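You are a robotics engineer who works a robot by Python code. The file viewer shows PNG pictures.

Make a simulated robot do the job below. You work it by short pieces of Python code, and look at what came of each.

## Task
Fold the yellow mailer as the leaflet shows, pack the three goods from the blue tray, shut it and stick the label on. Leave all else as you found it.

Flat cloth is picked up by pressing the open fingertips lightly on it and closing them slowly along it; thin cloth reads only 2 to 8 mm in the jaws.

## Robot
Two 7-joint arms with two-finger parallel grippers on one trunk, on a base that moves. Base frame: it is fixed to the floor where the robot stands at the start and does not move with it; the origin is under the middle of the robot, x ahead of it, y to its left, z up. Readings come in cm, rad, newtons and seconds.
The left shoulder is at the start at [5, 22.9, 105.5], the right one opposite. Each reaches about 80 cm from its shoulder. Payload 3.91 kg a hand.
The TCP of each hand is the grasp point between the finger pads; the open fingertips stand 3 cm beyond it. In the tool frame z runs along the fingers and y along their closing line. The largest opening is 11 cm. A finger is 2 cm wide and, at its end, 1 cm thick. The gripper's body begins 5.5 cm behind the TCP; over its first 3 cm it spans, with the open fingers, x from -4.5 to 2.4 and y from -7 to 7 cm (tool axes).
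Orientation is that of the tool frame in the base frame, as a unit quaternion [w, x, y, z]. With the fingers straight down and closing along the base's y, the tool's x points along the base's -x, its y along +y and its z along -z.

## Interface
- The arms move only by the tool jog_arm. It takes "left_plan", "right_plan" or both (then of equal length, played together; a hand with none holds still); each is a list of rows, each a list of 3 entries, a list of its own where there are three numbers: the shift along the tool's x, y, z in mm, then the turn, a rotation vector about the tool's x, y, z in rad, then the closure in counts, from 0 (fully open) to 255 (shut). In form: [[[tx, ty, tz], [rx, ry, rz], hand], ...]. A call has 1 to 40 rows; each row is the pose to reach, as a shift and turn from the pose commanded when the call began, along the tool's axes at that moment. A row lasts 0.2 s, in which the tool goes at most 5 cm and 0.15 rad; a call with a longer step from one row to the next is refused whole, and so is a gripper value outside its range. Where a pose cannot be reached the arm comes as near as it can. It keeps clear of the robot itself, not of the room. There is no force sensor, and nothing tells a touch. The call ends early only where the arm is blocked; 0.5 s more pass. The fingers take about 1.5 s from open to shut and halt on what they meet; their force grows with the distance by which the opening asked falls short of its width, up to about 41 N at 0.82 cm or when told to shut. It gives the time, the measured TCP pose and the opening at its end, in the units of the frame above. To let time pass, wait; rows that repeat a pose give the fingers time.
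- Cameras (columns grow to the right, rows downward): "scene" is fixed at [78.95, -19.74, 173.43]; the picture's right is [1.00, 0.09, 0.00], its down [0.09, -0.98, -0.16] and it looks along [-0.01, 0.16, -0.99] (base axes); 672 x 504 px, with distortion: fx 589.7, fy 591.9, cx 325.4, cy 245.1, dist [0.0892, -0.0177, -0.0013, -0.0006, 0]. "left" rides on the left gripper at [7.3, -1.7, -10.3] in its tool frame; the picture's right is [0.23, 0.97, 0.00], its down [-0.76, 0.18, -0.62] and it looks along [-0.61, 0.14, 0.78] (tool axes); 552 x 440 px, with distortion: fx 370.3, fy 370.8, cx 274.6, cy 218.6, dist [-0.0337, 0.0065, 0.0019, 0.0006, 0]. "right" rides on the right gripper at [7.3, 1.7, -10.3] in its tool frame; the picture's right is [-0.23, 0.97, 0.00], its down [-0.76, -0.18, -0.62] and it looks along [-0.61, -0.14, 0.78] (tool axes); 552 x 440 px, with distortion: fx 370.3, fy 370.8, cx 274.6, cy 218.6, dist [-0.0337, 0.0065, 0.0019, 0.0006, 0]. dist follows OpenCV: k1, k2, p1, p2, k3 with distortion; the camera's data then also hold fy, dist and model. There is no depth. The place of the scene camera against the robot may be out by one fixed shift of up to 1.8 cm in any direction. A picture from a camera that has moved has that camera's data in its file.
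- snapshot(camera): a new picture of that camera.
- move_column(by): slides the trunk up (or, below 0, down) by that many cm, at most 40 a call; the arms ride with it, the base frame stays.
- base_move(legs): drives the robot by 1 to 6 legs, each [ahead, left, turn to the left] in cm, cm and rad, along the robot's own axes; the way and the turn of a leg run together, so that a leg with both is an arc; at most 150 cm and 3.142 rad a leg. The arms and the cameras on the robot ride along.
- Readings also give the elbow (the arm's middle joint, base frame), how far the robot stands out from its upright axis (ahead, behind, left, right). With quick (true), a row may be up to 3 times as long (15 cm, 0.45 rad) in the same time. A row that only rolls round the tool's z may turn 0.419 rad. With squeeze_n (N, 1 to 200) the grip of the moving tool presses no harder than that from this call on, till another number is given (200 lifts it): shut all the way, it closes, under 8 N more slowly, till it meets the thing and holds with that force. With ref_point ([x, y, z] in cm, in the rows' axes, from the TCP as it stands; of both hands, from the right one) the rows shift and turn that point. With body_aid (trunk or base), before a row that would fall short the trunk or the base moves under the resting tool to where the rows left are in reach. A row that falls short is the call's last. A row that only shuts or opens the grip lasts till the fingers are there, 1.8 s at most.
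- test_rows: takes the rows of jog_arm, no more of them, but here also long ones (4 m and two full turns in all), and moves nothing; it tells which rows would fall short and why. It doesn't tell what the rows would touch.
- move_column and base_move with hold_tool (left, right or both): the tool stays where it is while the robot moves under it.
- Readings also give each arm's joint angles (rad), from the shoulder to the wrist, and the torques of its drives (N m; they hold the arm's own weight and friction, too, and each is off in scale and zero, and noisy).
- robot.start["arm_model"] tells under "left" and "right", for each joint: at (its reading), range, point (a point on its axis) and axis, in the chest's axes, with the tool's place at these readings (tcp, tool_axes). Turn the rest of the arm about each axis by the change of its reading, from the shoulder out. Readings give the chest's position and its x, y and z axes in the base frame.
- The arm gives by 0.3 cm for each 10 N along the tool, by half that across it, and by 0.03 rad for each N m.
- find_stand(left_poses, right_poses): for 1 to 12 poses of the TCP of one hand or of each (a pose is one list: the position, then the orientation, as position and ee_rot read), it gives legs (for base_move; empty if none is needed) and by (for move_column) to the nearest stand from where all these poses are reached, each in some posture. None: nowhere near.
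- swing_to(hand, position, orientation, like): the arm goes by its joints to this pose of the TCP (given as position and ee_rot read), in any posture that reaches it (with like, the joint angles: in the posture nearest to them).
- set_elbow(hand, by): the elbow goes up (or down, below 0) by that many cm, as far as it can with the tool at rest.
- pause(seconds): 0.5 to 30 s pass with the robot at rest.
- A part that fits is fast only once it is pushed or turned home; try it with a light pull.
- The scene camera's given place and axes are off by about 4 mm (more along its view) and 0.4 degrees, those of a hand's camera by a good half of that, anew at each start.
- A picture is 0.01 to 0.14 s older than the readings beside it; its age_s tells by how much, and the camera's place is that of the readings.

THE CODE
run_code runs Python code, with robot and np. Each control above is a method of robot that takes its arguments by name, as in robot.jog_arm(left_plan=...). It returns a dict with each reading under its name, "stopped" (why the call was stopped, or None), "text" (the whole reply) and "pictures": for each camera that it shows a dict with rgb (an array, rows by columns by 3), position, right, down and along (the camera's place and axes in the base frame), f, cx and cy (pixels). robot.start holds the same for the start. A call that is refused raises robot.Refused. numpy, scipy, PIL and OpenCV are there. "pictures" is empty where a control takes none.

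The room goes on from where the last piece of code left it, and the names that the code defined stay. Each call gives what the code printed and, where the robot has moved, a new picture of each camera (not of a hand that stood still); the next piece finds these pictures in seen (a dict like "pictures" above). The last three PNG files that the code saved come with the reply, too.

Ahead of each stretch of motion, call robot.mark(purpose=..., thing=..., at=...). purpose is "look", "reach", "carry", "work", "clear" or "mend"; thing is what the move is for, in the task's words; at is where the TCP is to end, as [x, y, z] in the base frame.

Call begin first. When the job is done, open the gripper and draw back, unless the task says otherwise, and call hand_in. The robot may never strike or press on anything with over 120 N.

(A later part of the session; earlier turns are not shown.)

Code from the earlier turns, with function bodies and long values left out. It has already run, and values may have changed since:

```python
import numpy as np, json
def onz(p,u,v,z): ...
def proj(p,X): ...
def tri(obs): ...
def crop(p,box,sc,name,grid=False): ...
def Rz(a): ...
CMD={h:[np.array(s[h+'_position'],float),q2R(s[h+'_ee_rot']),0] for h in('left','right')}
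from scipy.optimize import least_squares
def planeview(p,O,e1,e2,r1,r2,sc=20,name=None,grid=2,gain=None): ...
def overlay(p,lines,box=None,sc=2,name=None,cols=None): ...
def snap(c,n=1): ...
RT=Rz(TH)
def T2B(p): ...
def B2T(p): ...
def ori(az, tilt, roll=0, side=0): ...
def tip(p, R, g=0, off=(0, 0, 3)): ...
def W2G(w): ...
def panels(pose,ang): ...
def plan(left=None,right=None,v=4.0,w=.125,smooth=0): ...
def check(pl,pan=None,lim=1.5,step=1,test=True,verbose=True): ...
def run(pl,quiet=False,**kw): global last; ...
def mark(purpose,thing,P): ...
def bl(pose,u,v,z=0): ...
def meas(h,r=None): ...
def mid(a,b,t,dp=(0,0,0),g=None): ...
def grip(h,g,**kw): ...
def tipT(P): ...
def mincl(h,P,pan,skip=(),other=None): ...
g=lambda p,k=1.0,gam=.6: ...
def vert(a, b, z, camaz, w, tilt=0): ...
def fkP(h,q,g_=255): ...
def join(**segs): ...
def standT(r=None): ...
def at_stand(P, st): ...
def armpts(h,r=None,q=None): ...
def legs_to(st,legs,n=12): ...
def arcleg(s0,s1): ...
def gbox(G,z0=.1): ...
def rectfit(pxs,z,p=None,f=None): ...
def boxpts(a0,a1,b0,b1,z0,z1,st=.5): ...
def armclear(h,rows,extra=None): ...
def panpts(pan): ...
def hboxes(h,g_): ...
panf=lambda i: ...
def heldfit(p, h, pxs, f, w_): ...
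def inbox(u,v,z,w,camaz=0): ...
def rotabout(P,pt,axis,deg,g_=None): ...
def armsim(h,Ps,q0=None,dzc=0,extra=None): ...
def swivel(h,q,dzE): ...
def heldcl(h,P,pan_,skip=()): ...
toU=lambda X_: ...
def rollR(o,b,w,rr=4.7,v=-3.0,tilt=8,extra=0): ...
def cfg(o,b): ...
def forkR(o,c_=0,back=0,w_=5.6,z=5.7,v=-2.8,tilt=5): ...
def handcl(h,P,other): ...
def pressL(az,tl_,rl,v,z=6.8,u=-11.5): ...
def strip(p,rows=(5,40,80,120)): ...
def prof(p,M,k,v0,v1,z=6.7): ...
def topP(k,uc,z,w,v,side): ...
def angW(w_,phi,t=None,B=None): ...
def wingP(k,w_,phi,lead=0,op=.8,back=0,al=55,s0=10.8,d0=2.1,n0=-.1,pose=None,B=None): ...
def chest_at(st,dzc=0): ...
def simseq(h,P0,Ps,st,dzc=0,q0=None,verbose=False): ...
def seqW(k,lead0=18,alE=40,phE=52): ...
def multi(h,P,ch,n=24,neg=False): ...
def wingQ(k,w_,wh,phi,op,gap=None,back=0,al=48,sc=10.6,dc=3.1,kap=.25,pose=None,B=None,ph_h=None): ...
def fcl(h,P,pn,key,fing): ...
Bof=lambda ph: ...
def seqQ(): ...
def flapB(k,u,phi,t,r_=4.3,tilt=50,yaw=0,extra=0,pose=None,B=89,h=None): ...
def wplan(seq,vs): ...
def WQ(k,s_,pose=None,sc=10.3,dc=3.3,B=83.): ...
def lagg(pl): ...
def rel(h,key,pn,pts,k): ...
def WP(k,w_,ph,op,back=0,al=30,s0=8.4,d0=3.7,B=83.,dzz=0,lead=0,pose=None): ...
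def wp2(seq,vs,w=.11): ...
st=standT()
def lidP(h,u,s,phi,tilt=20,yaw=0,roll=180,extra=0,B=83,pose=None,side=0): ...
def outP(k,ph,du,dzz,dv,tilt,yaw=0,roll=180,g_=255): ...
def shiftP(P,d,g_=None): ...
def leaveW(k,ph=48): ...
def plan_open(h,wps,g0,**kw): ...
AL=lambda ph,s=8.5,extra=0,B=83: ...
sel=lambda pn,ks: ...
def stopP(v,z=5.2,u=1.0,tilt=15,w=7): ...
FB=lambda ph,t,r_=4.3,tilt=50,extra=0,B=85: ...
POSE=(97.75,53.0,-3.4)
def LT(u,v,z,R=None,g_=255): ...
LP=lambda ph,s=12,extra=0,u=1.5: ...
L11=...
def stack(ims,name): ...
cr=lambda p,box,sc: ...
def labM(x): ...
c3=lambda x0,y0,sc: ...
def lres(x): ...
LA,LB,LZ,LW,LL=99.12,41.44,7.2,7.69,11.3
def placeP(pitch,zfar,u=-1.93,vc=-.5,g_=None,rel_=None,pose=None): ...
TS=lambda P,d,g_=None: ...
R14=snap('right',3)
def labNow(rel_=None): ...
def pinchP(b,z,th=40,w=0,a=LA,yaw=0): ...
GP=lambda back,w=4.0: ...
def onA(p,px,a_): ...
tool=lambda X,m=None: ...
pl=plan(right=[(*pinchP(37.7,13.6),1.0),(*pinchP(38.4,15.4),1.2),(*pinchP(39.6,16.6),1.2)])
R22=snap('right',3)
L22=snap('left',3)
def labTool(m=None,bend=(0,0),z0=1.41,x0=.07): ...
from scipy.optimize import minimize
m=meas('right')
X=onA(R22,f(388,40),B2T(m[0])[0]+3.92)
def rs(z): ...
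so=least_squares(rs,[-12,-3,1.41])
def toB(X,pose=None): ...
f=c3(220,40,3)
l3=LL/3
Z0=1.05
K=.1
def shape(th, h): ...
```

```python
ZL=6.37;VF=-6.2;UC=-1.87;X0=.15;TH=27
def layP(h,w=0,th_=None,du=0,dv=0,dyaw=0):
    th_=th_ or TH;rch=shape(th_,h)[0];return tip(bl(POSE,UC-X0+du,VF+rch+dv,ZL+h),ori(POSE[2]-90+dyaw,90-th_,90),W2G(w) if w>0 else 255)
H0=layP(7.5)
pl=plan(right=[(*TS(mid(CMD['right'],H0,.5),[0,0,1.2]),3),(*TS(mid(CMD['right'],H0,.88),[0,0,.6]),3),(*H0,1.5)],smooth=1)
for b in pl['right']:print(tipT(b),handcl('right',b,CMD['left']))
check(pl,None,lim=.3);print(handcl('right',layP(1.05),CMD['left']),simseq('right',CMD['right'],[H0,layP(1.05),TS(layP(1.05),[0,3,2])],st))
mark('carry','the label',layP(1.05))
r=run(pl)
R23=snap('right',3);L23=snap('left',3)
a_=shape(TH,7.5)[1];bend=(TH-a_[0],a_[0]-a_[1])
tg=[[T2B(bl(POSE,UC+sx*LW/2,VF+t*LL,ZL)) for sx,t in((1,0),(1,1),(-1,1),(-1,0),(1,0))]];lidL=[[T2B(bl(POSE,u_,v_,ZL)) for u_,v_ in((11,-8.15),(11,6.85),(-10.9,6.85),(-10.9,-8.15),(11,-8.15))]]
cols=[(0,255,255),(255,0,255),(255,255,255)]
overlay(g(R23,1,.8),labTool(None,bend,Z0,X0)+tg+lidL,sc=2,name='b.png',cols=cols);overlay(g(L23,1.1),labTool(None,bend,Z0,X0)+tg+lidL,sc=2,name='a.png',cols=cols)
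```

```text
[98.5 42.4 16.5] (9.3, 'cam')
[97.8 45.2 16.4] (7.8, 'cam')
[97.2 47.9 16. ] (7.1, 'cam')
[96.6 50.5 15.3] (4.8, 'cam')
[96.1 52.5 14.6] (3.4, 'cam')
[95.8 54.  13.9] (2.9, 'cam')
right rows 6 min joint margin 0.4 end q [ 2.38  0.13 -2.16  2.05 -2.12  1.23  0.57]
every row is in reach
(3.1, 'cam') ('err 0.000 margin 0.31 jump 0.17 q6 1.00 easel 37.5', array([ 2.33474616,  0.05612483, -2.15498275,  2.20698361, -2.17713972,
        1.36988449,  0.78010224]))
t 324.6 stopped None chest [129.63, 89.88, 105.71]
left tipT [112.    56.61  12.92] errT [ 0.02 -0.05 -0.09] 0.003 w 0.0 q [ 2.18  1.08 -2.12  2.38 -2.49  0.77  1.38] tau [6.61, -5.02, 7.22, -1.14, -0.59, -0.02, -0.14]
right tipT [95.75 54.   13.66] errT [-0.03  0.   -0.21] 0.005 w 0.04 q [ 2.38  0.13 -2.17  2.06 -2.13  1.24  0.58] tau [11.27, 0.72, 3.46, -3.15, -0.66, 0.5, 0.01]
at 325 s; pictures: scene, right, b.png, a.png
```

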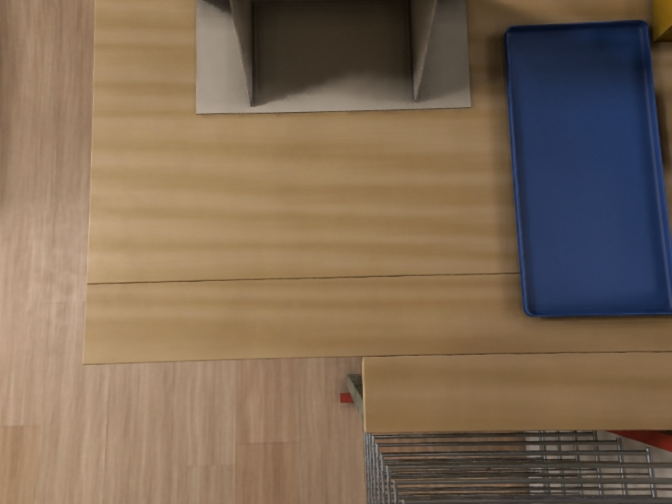

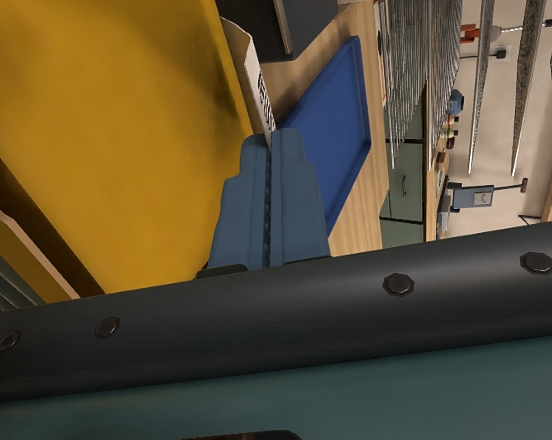

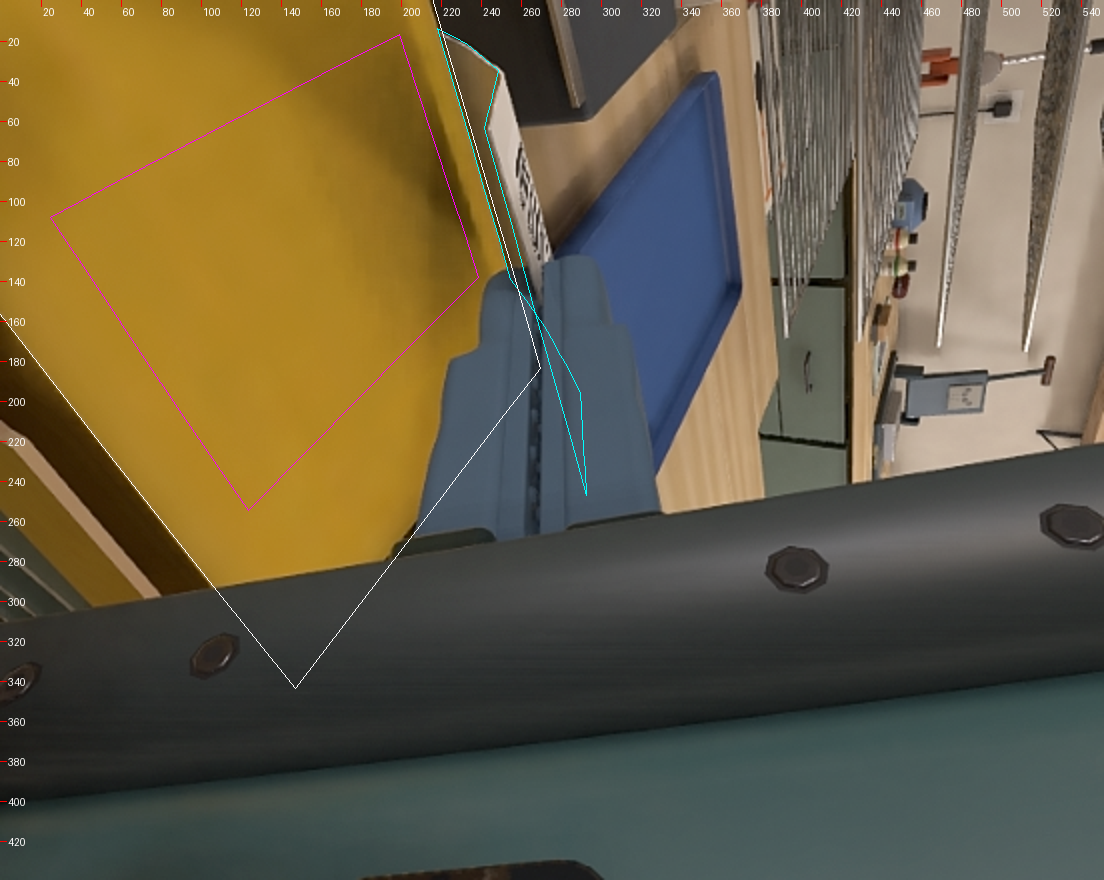

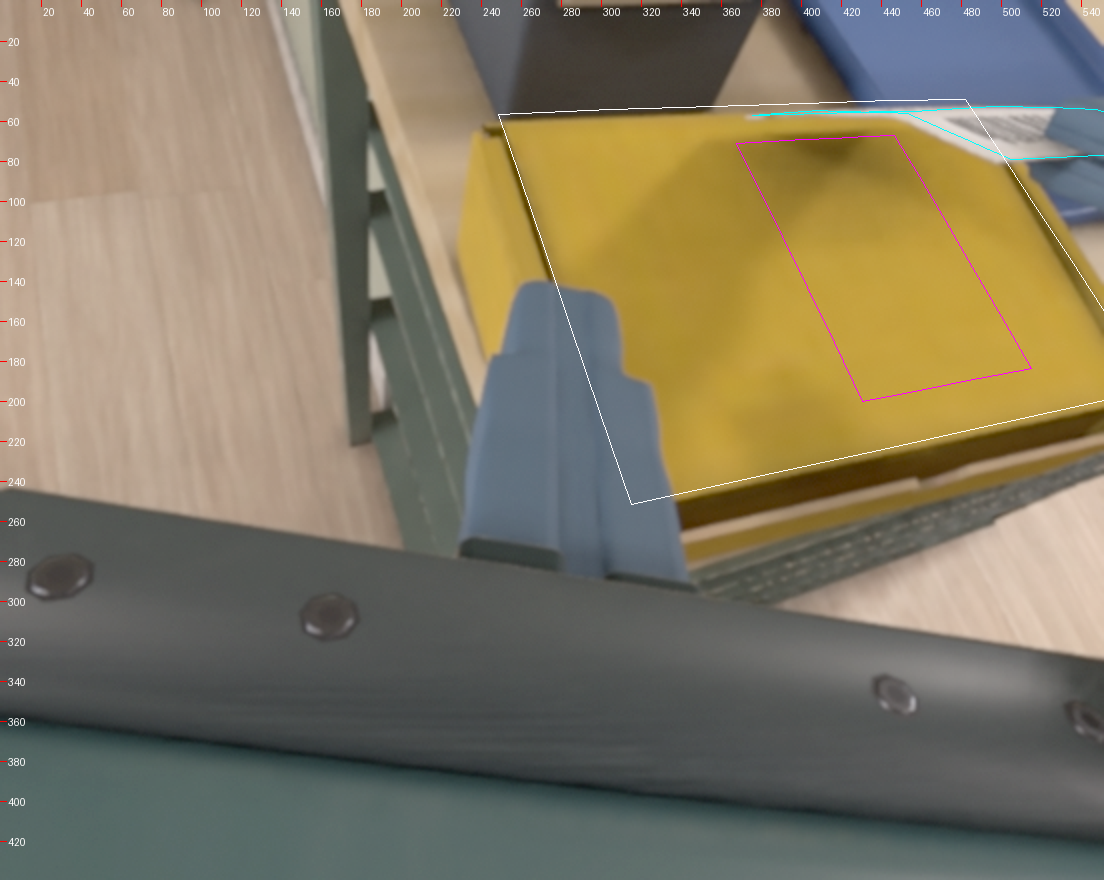

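```python
crop(g(L23,1.1,.8),(350,35,552,110),6,'a.png',10);crop(g(R23,1.1,.7),(200,0,300,150),6,'b.png',10)
```

```text
at 325 s; pictures: a.png, b.png
```

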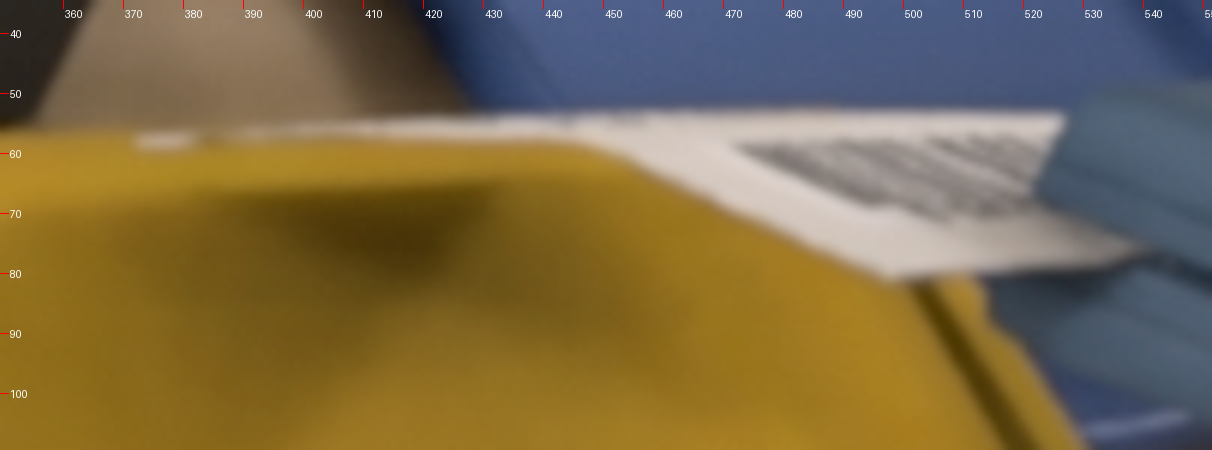

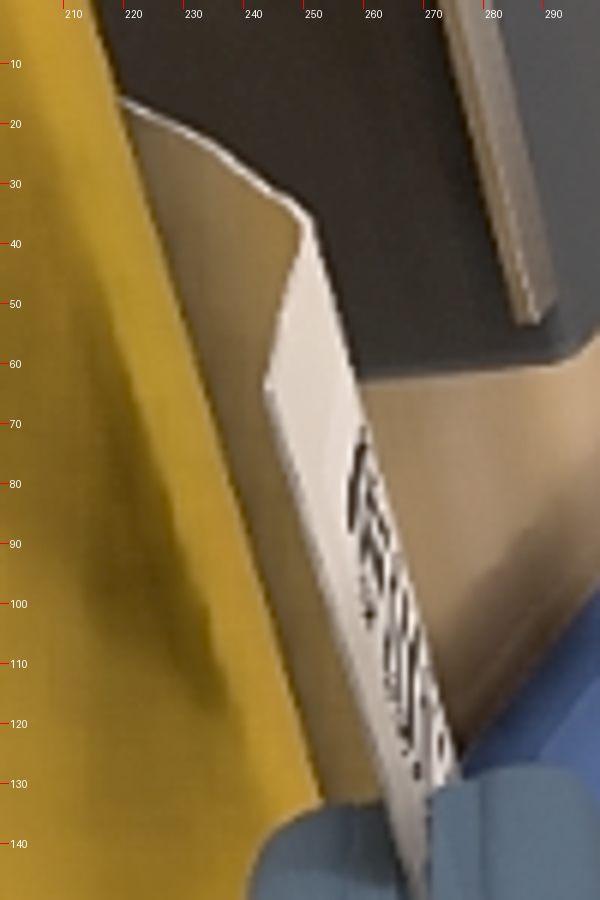

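```python
mod=labTool(None,bend,Z0,X0)[0]
for nm,pl_,pr_,i in(('far',(372,58),(219,16),3),('hinge',(447,58.5),(250,35),1),('near',(497.5,81),(243.7,63.5),0)):
    X,e=tri([(L23,*pl_),(R23,*pr_)]);print(nm,toB(X),e,'model',toB(mod[i]))
f=c3(220,40,3)
for nm,pl_,(pr,px) in(('lid rear right',(486,54),(R14,(547,144))),('lid rear left',(250.5,61.5),(R14,(118,204)))):
    X,e=tri([(L22,*pl_),(pr,*px)]);print(nm,toB(X),e)
```

```text
far [ 1.74 -6.78  7.19] [0.07, 0.07] model [ 1.93 -6.23  7.68]
hinge [ 1.85 -1.1  12.54] [0.12, 0.12] model [ 1.94 -0.75 12.85]
near [ 1.84  2.26 14.24] [0.12, 0.12] model [ 1.94  2.6  14.56]
lid rear right [-11.11  -7.79   6.11] [0.19, 0.19]
lid rear left [10.95 -7.85  6.27] [0.05, 0.05]
at 325 s; pictures: none, as the robot has not moved
```

```python
Z0=1.35;VF=-6.1;X0=.1;ZL=6.35
hs=[6.9,6.2,5.4,4.5,3.5,2.5,1.7,1.2]
pl={'right':[TS(layP(h-.15),[0,0,.15]) for h in hs]}
print([tipT(P) for P in pl['right']])
r=run(pl)
R24=snap('right',3);L24=snap('left',3)
tg=[[T2B(bl(POSE,UC+sx*LW/2,VF+t*LL,ZL)) for sx,t in((1,0),(1,1),(-1,1),(-1,0),(1,0))]]
overlay(g(R24,1,.8),tg+lidL,sc=2,name='b.png',cols=cols[1:]);overlay(g(L24,1.1),tg+lidL,box=(220,30,552,280),sc=3,name='a.png',cols=cols[1:])
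```

```text
[array([95.9, 54.4, 13.2]), array([95.9, 54.5, 12.5]), array([95.9, 55.1, 11.8]), array([95.9, 55.6, 10.9]), array([96. , 56. ,  9.9]), array([96. , 56.3,  8.9]), array([96. , 56.4,  8.1]), array([96. , 56.4,  7.6])]
t 326.4 stopped None chest [129.63, 89.9, 105.66]
left tipT [112.    56.62  12.93] errT [ 0.02 -0.04 -0.08] 0.003 w 0.0 q [ 2.18  1.08 -2.11  2.38 -2.49  0.77  1.37] tau [6.68, -3.82, 7.3, -1.68, -0.7, -0.11, -0.04]
right tipT [95.9  56.29  7.34] errT [-0.09 -0.14 -0.21] 0.006 w 0.04 q [ 2.27  0.04 -2.23  2.13 -2.26  1.32  0.78] tau [12.25, 1.17, 3.23, -2.32, -0.56, 0.72, 0.0]
at 326 s; pictures: scene, right, b.png, a.png
```

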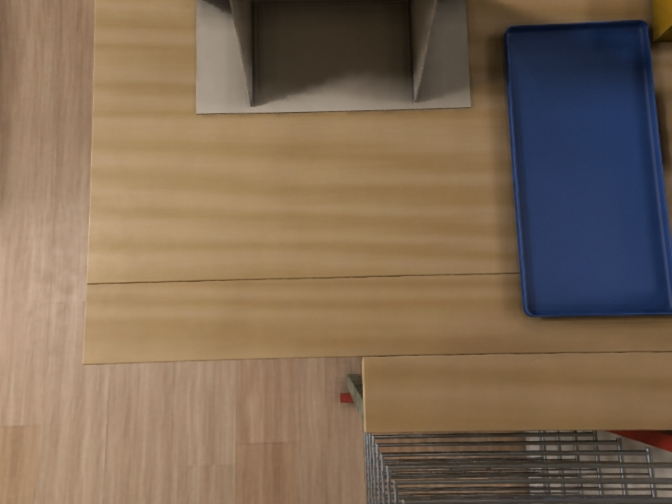

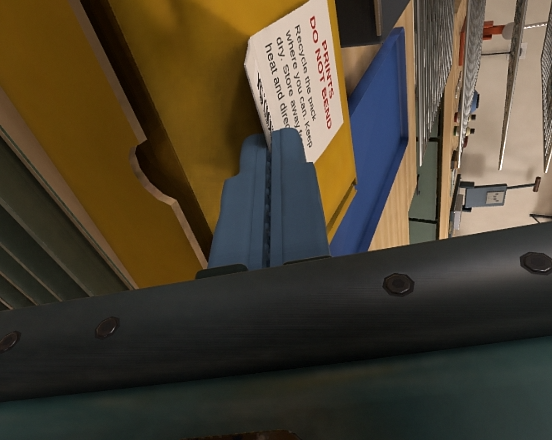

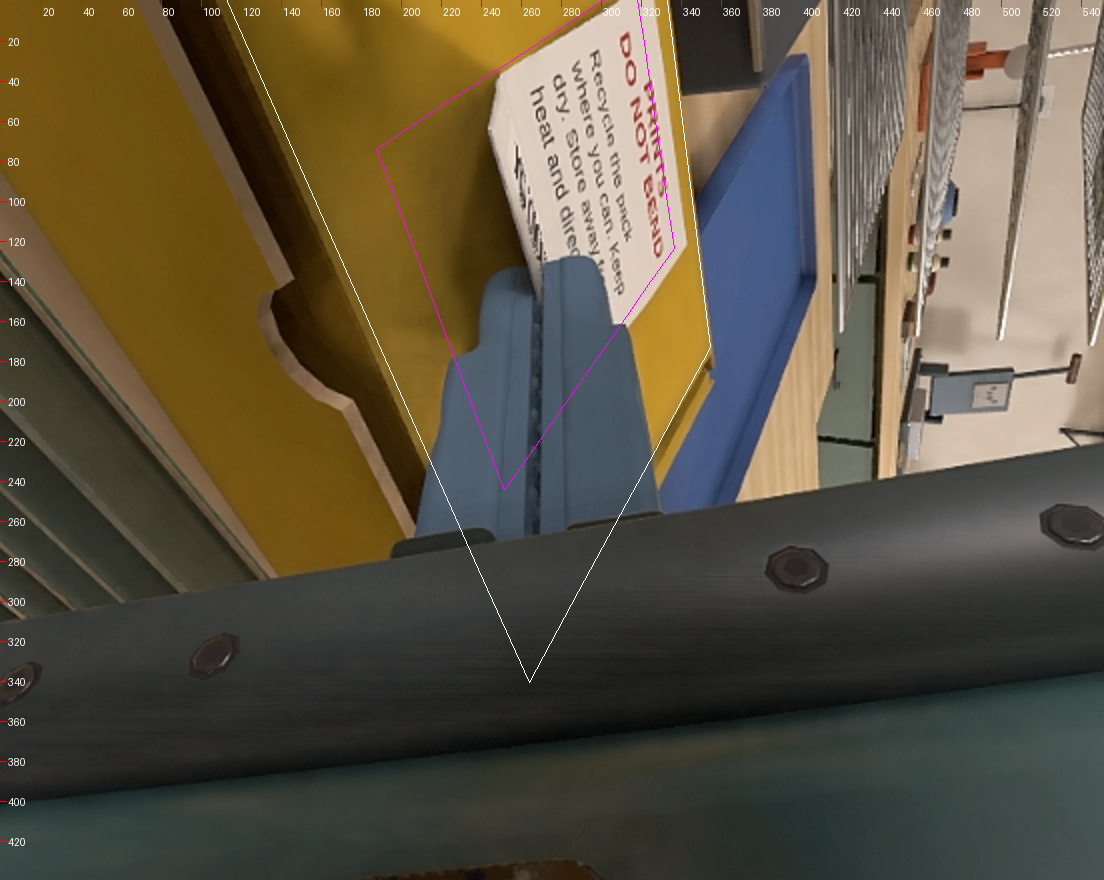

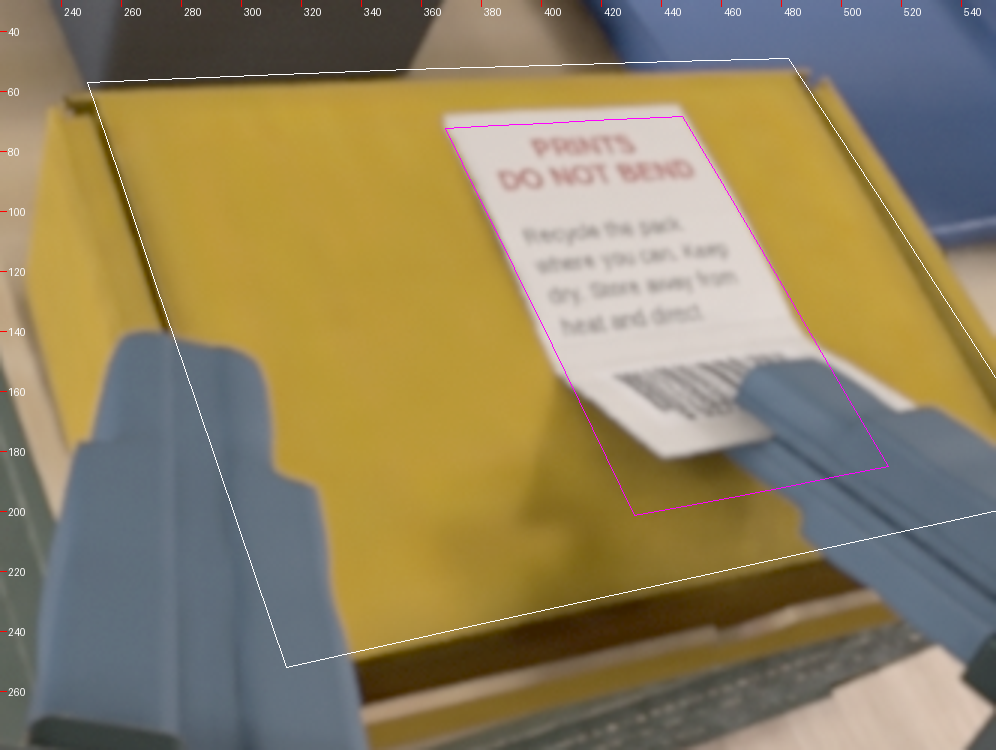

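```python
e1=RT.apply(Rz(POSE[2]).apply([-1,0,0]));e2=RT.apply(Rz(POSE[2]).apply([0,-1,0]))
planeview(g(L24,1.1,.8),T2B(bl(POSE,0,0,6.2)),e1,e2,(-14,14),(-10,10),sc=40,name='a.png',grid=1)
planeview(g(R24,1.1,.8),T2B(bl(POSE,0,0,6.4)),e1,e2,(-8,14),(-10,10),sc=40,name='b.png',grid=1);None
```

```text
at 326 s; pictures: a.png, b.png
```

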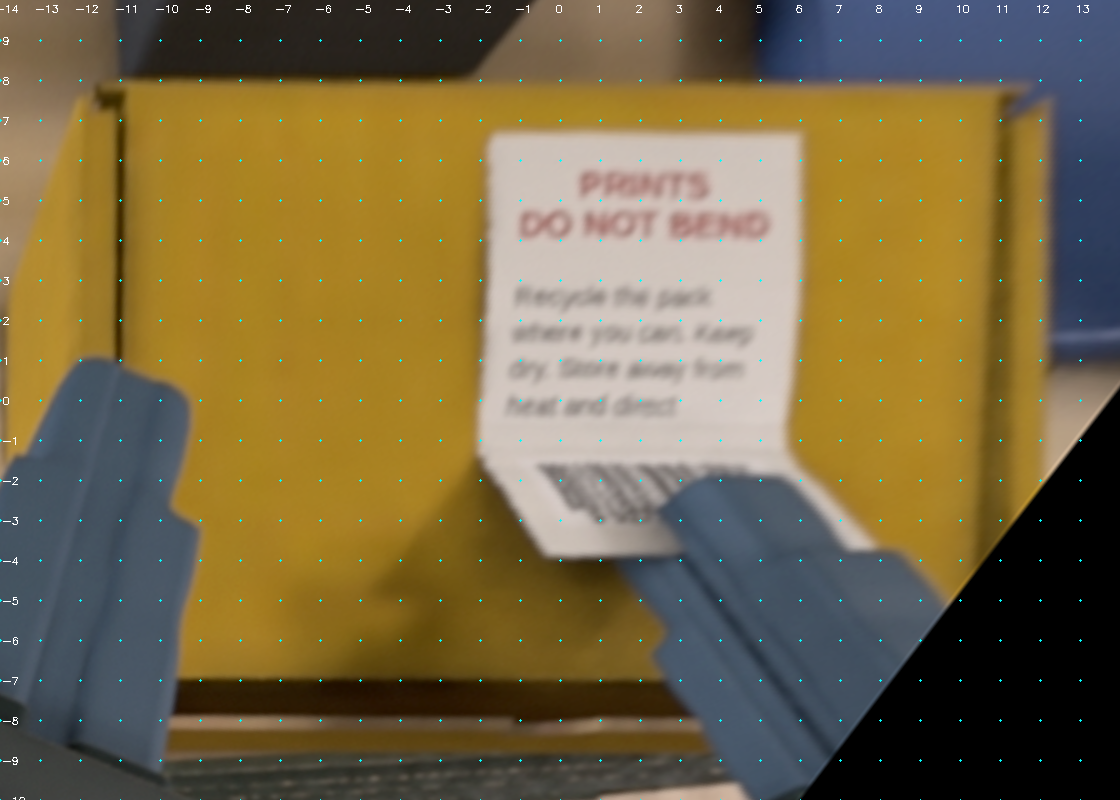

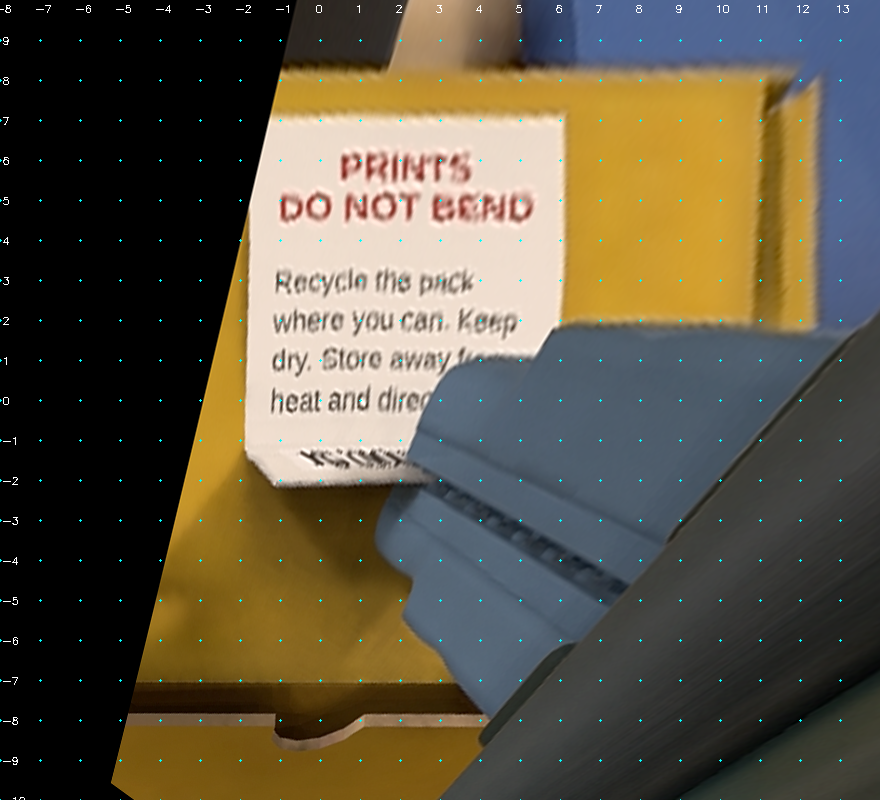

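```python
P1=shiftP(CMD['right'],[0.03,.6,.08])
r=run({'right':[mid(CMD['right'],P1,.5),P1]})
R25=snap('right',3);L25=snap('left',3)
planeview(g(L25,1.1,.8),T2B(bl(POSE,0,0,6.2)),e1,e2,(-14,14),(-10,10),sc=40,name='a.png',grid=1);None
```

```text
t 327.4 stopped None chest [129.63, 89.89, 105.66]
left tipT [112.01  56.61  12.94] errT [ 0.02 -0.05 -0.07] 0.002 w 0.0 q [ 2.18  1.08 -2.11  2.38 -2.49  0.77  1.37] tau [6.11, -4.15, 7.12, -1.91, -0.6, -0.09, -0.02]
right tipT [96.06 56.86  7.47] errT [ 0.02 -0.17 -0.16] 0.003 w 0.04 q [ 2.27  0.04 -2.22  2.14 -2.25  1.34  0.79] tau [11.83, 1.23, 3.23, -1.7, -0.71, 0.77, 0.18]
at 327 s; pictures: scene, right, a.png
```

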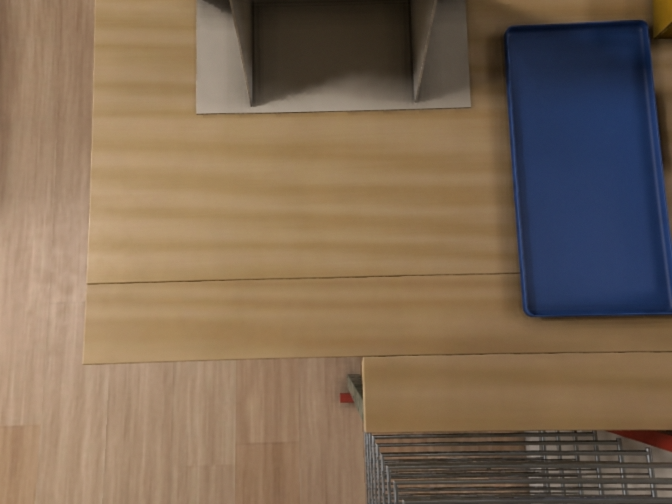

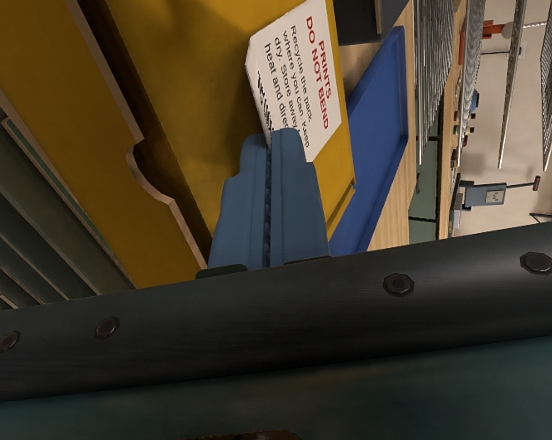

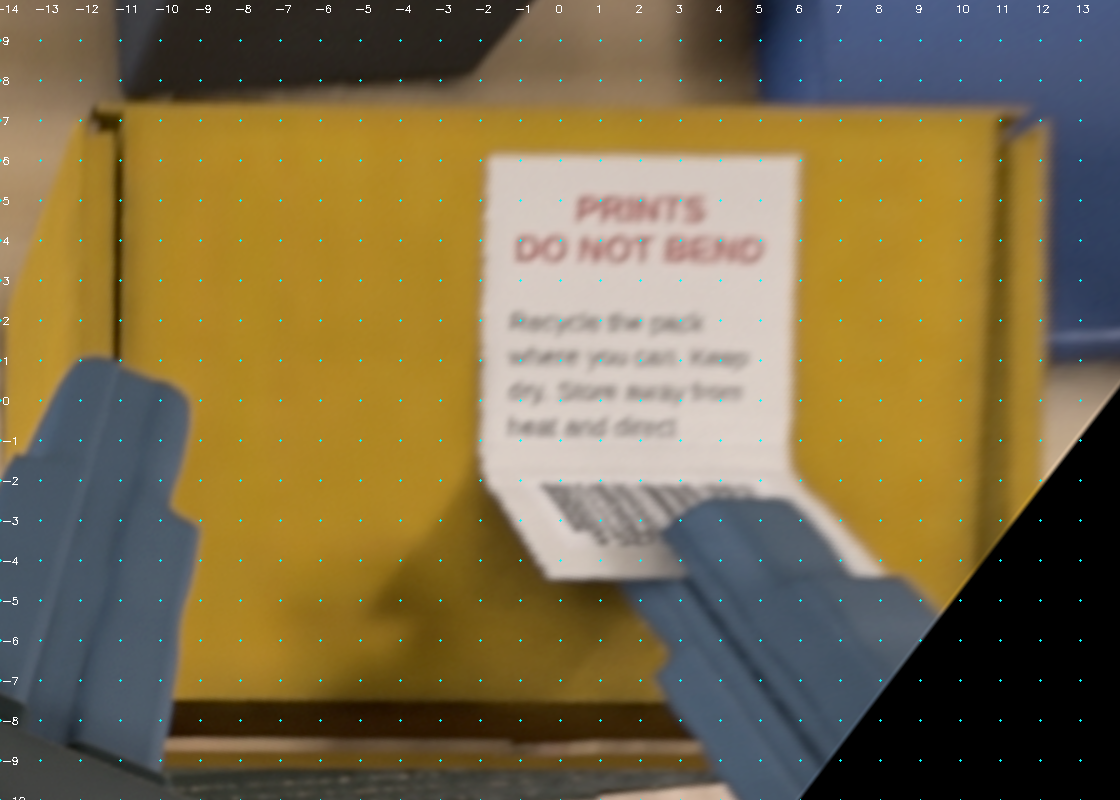

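```python
POSE=(97.8,53.55,-3.4)
pn=panels(POSE,angW(90,91,85,85))
C=tuple(CMD['right']);TT=lambda P,d,g_=None:(P[0]+P[1].apply(d),P[1],P[2] if g_ is None else g_)
zs=lambda v:6.42-.018*v
Rd=ori(POSE[2]-90,7,90)
DP=lambda u,v,dz_,g_=255:tip(bl(POSE,u,v,zs(v)+.1+dz_),Rd,g_)
us=[-1.88+2.55,-1.88,-1.88-2.55];vs=[-4.5,-.6,3.2]
spots=[(u,vs[0]) for u in us]+[(u,vs[1]) for u in us[::-1]]+[(u,vs[2]) for u in us]
o1=TT(C,[0,.45,0],W2G(.9));o2=TT(C,[0,.8,-.3],W2G(1.6));o3=TT(C,[0,.8,-1.6],W2G(1.6));o4=TT(C,[0,.9,-3.0],W2G(1.6))
rows=[o1,o2,o3,o4]
sv=CMD['right'];CMD['right']=list(o4)
D0=DP(*spots[0],1.0)
rows+=plan(right=[(*TS(mid(o4,D0,.45,g=W2G(.4)),[0,0,1.6]),3),(*TS(D0,[0,0,.6]),3)],w=.135,smooth=1)['right'];CMD['right']=sv
plA={'right':rows}
for b in rows:print(tipT(b),round(11.02*(1-b[2]/255),1),mincl('right',b,pn),handcl('right',b,CMD['left']))
check(plA,None,lim=.3)
print([handcl('right',DP(u,v,0),CMD['left']) for u,v in spots],simseq('right',CMD['right'],[o4,D0]+[DP(u,v,0) for u,v in spots],st))
```

```text
[96.  56.8  8. ] 0.9 (0.6, 'f-/lid') (3.0, 'cam')
[96.  56.9  8.5] 1.6 (0.8, 'f-/lid') (2.9, 'cam')
[96.1 58.1  9.1] 1.6 (1.4, 'f-/lid') (2.9, 'cam')
[96.2 59.3  9.8] 1.6 (2.0, 'f-/tuck') (3.4, 'cam')
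[96.4 57.9  9.9] 1.3 (2.4, 'f-/lid') (2.3, 'cam')
[96.7 56.6  9.9] 0.9 (2.8, 'f-/lid') (2.0, 'cam')
[96.9 55.2 10. ] 0.6 (3.0, 'f-/lid') (2.6, 'cam')
[97.2 54.   9.8] 0.4 (3.0, 'f-/lid') (4.7, 'cam')
[97.4 52.7  9.4] 0.3 (2.8, 'f-/lid') (6.2, 'cam')
[97.7 51.5  9. ] 0.2 (2.5, 'f-/lid') (7.1, 'cam')
[97.9 50.2  8.6] 0.1 (2.2, 'f-/lid') (8.0, 'cam')
[98.2 49.   8.2] 0.0 (1.9, 'f-/lid') (9.5, 'cam')
right rows 12 min joint margin 0.31 end q [ 1.98  0.03 -1.95  1.02 -1.13  1.43 -0.61]
every row is in reach
[(8.5, 'cam'), (9.5, 'cam'), (11.0, 'cam'), (9.1, 'cam'), (7.2, 'cam'), (5.8, 'cam'), (4.5, 'cam'), (6.3, 'cam'), (8.6, 'cam')] ('err 0.002 margin 0.31 jump 0.19 q6 1.11 easel 30.7', array([ 2.09280392,  0.29269334, -1.97710571,  1.57575005, -1.17846806,
        1.31141849, -0.36154025]))
at 327 s; pictures: scene
```

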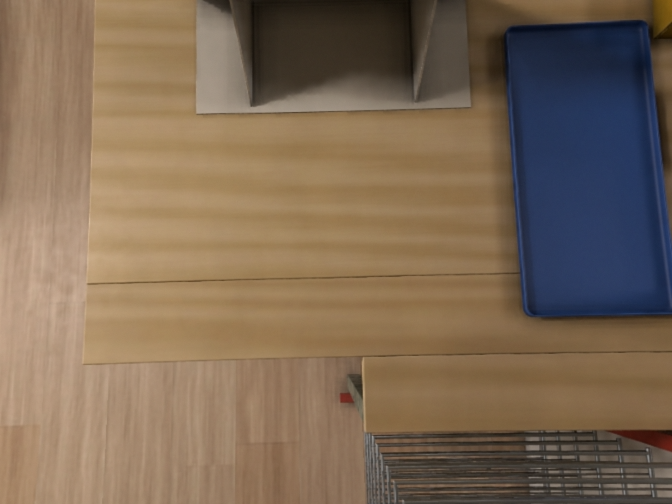

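```python
mark('clear','the label',o4)
grip('right',W2G(.5),squeeze_n=200)
r=run({'right':[TT(C,[0,.55,-.2],W2G(1.1)),TT(C,[0,.8,-1.3],W2G(1.5)),TT(C,[0,.85,-2.7],W2G(1.5))]})
R26=snap('right',3);L26=snap('left',3)
planeview(g(L26,1.1,.8),T2B(bl(POSE,0,0,6.2)),e1,e2,(-14,14),(-10,10),sc=40,name='a.png',grid=1);None
```

```text
t 329.0 stopped None chest [129.63, 89.89, 105.66]
left tipT [112.01  56.61  12.93] errT [ 0.02 -0.05 -0.08] 0.002 w 0.0 q [ 2.18  1.08 -2.11  2.38 -2.49  0.77  1.37] tau [6.96, -3.88, 7.55, -1.63, -0.65, -0.07, -0.06]
right tipT [96.14 59.    9.49] errT [-0.03 -0.04 -0.13] 0.004 w 1.55 q [ 2.33  0.05 -2.15  2.2  -2.17  1.37  0.78] tau [11.14, 1.2, 2.94, -2.49, -0.54, 0.69, 0.05]
at 329 s; pictures: scene, right, a.png
```

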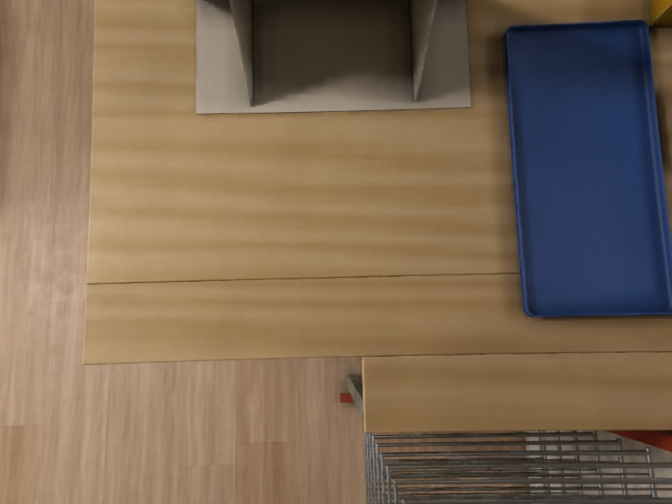

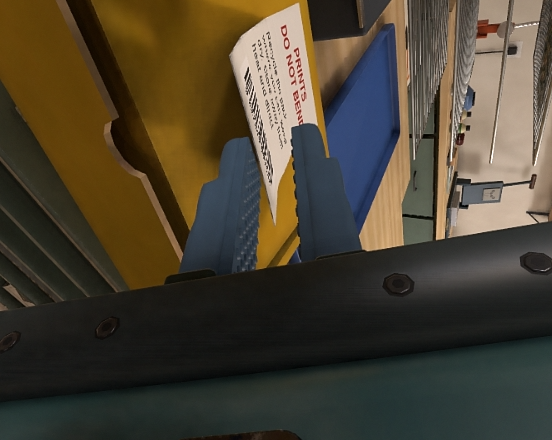

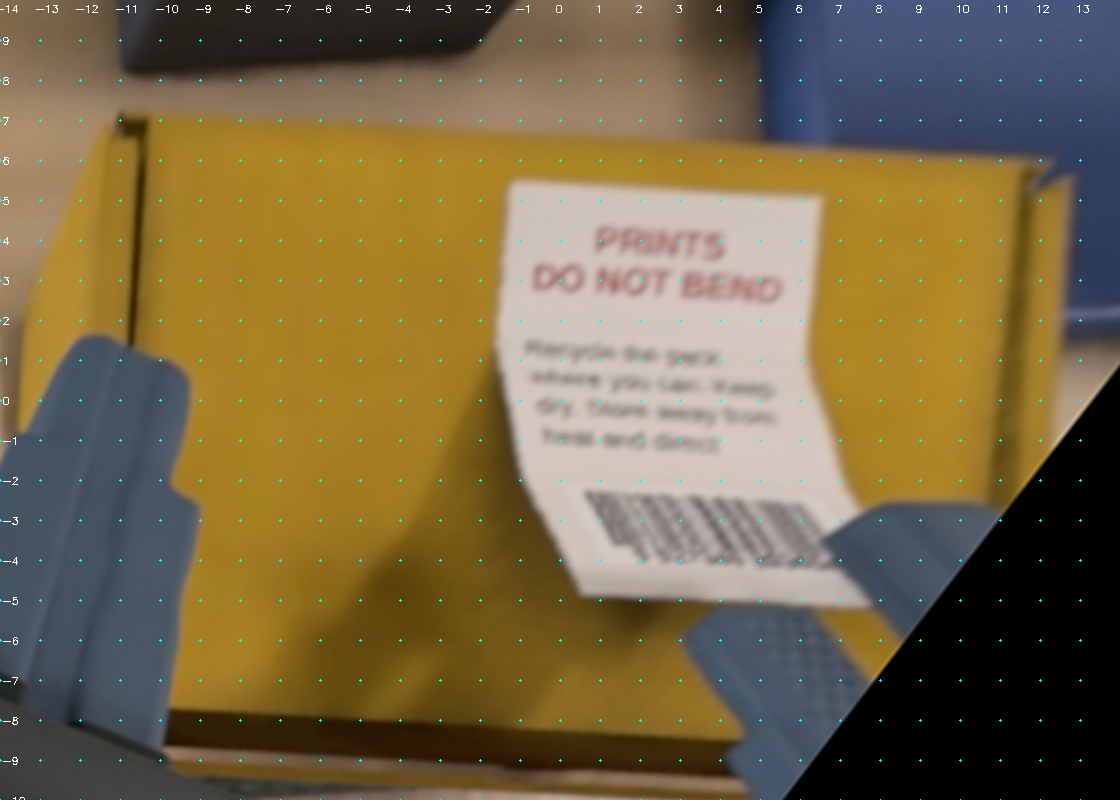

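```python
R26=snap('right',4);L26=snap('left',4)
crop(g(R26,1.1,.75),(200,0,340,240),4,'a.png',10);crop(g(L26,1.1,.8),(360,60,552,240),5,'b.png',10)
```

```text
at 329 s; pictures: a.png, b.png
```

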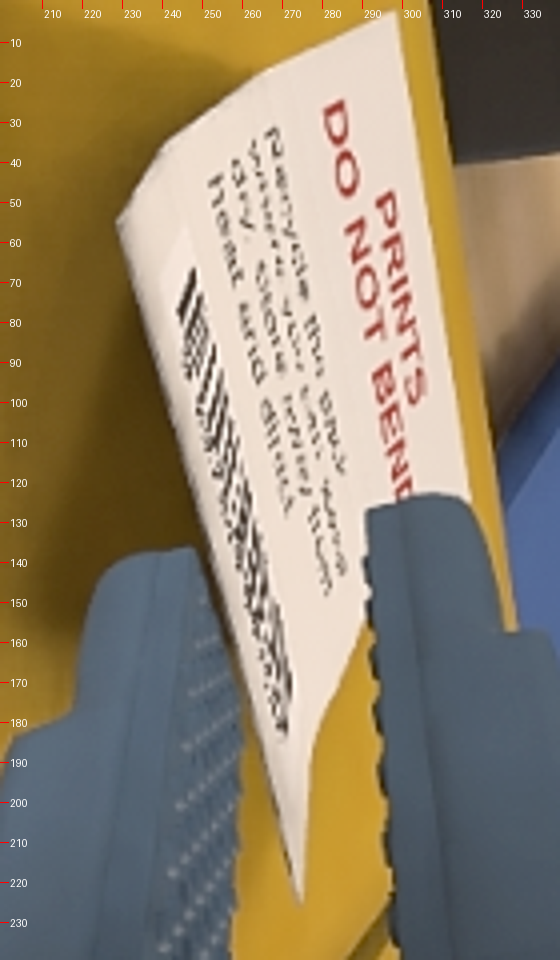

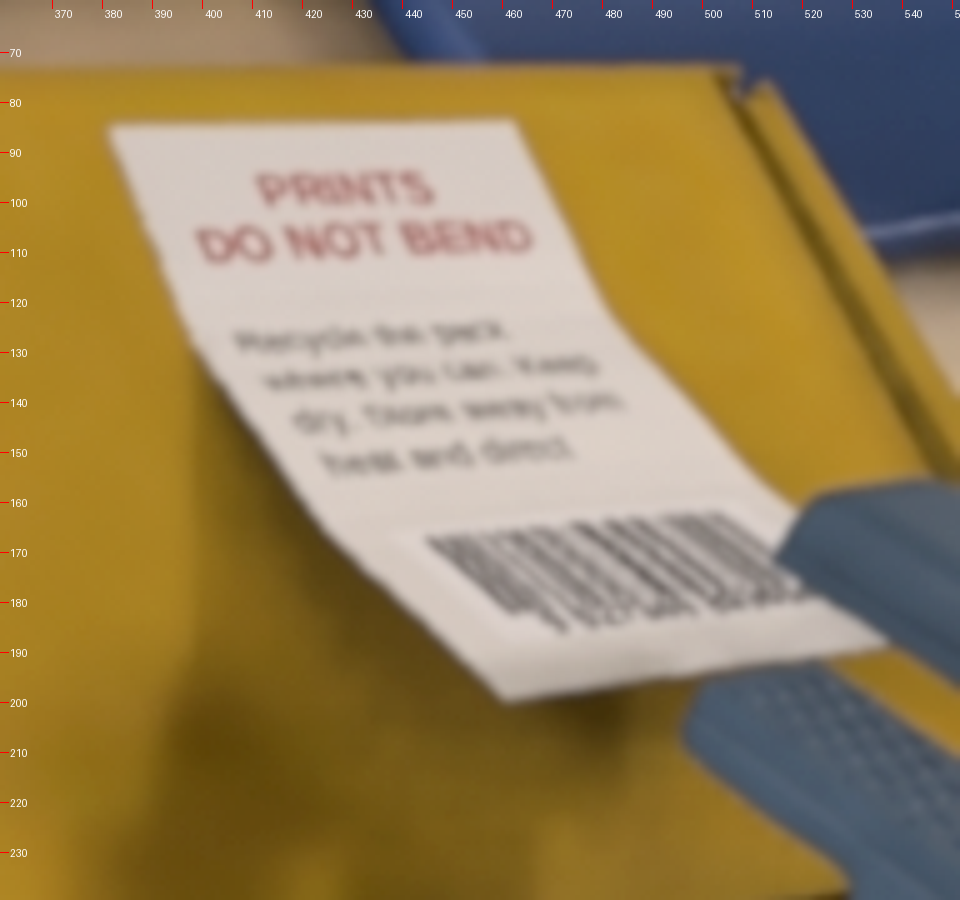

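```python
C2=tuple(CMD['right'])
pl={'right':[shiftP(C2,[0,.3*i,-.15*i]) for i in(1,2,3,4)]}
mark('clear','the label',pl['right'][-1])
r=run(pl)
R27=snap('right',3);L27=snap('left',3)
planeview(g(L27,1.1,.8),T2B(bl(POSE,0,0,6.2)),e1,e2,(-14,14),(-12,9),sc=40,name='a.png',grid=1);None
```

```text
t 330.2 stopped None chest [129.63, 89.89, 105.66]
left tipT [112.    56.62  12.95] errT [ 0.02 -0.04 -0.07] 0.004 w 0.0 q [ 2.18  1.08 -2.11  2.38 -2.49  0.77  1.37] tau [6.39, -4.41, 6.98, -1.55, -0.66, -0.04, 0.0]
right tipT [96.18 60.12  8.86] errT [-0.05 -0.12 -0.16] 0.003 w 1.55 q [ 2.32  0.04 -2.14  2.22 -2.17  1.4   0.82] tau [10.83, 0.65, 2.98, -1.94, -0.56, 0.68, 0.12]
at 330 s; pictures: scene, right, a.png
```

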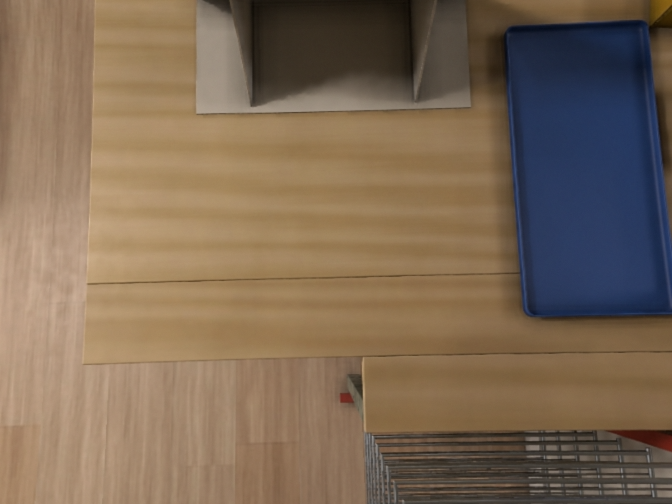

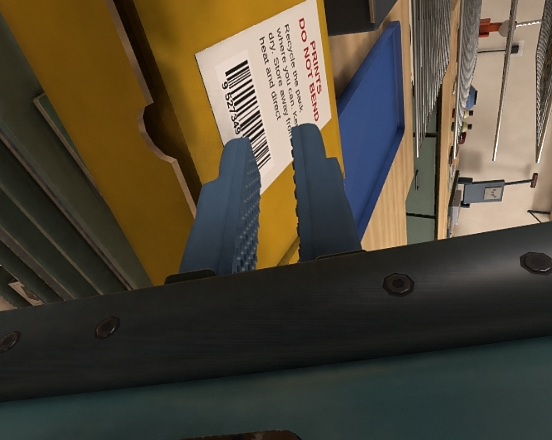

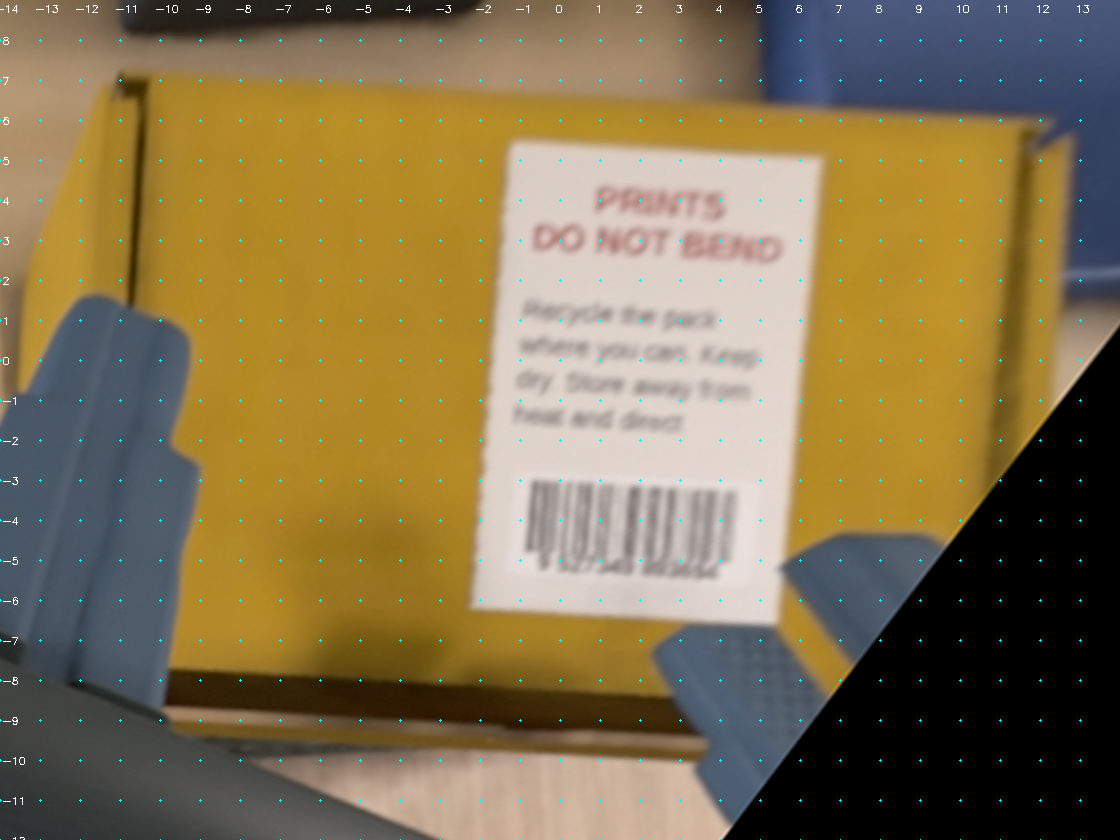

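```python
Q=[T2B(bl(POSE,-x_,-y_,0)) for x_,y_ in((-1.55,5.2),(6.15,4.8),(5.35,-6.65),(-2.3,-6.25))]
print([B2T(q_).round(1) for q_ in Q])
print('right cam',[B2T(onz(R27,*q_,86.3+6.3)).round(1) for q_ in((195.5,54),(331,121))])
POSE=(97.55,54.8,-6.4);pn=panels(POSE,angW(90,91,85,85))
Rd=ori(POSE[2]-90,7,90)
def spot(s,t):
    X=B2T((Q[0]*(1-s)+Q[1]*s)*(1-t)+(Q[3]*(1-s)+Q[2]*s)*t);return X[0],X[1],6.53-.2*t
SP=[spot(s,t) for t,ss in((1/6,(5,3,1)),(.5,(1,3,5)),(5/6,(5,3,1))) for s in np.array(ss)/6]
DP=lambda sp,dz_,g_=255:tip((sp[0],sp[1],sp[2]+.1+dz_),Rd,g_)
D0=DP(SP[0],1.0)
plA=plan(right=[(*TS(mid(CMD['right'],D0,.35,g=W2G(.5)),[-.3,0,1.2]),3),(*D0,3)],w=.135,smooth=1)
for b in plA['right']:print(tipT(b),round(11.02*(1-b[2]/255),1),mincl('right',b,pn),handcl('right',b,CMD['left']))
print([handcl('right',DP(sp,0),CMD['left']) for sp in SP]);check(plA,None,lim=.3)
overlay(g(R27,1,.8),[[T2B(sp)] for sp in SP],box=(150,0,400,250),sc=4,name='b.png')
```

```text
[array([99. , 48.3,  0. ]), array([91.4, 49.1,  0. ]), array([92.9, 60.5,  0. ]), array([100.5,  59.7,   0. ])]
right cam [array([100.1,  59.5,   6.3]), array([90.7, 48.5,  6.3])]
[95.7 59.   9.2] 1.2 (1.8, 'f-/lid') (3.2, 'cam')
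[95.2 57.7  9.3] 0.8 (2.1, 'f-/lid') (3.5, 'cam')
[94.7 56.5  9.2] 0.5 (2.3, 'f-/lid') (3.9, 'cam')
[94.3 55.4  8.9] 0.4 (2.1, 'f-/lid') (5.3, 'cam')
[93.9 54.2  8.5] 0.3 (1.9, 'f-/lid') (7.4, 'cam')
[93.6 53.1  8.2] 0.2 (1.7, 'f-/lid') (8.9, 'cam')
[93.2 52.   7.9] 0.1 (1.5, 'f-/lid') (9.7, 'cam')
[92.9 50.9  7.6] 0.0 (1.3, 'f-/lid') (11.1, 'cam')
[(10.6, 'cam'), (9.0, 'cam'), (8.0, 'cam'), (5.5, 'cam'), (6.9, 'cam'), (8.8, 'cam'), (8.1, 'cam'), (5.9, 'cam'), (4.1, 'cam')]
right rows 8 min joint margin 0.34 end q [ 2.04  0.21 -2.    1.27 -1.14  1.37 -0.52]
every row is in reach
at 330 s; pictures: scene, b.png
```

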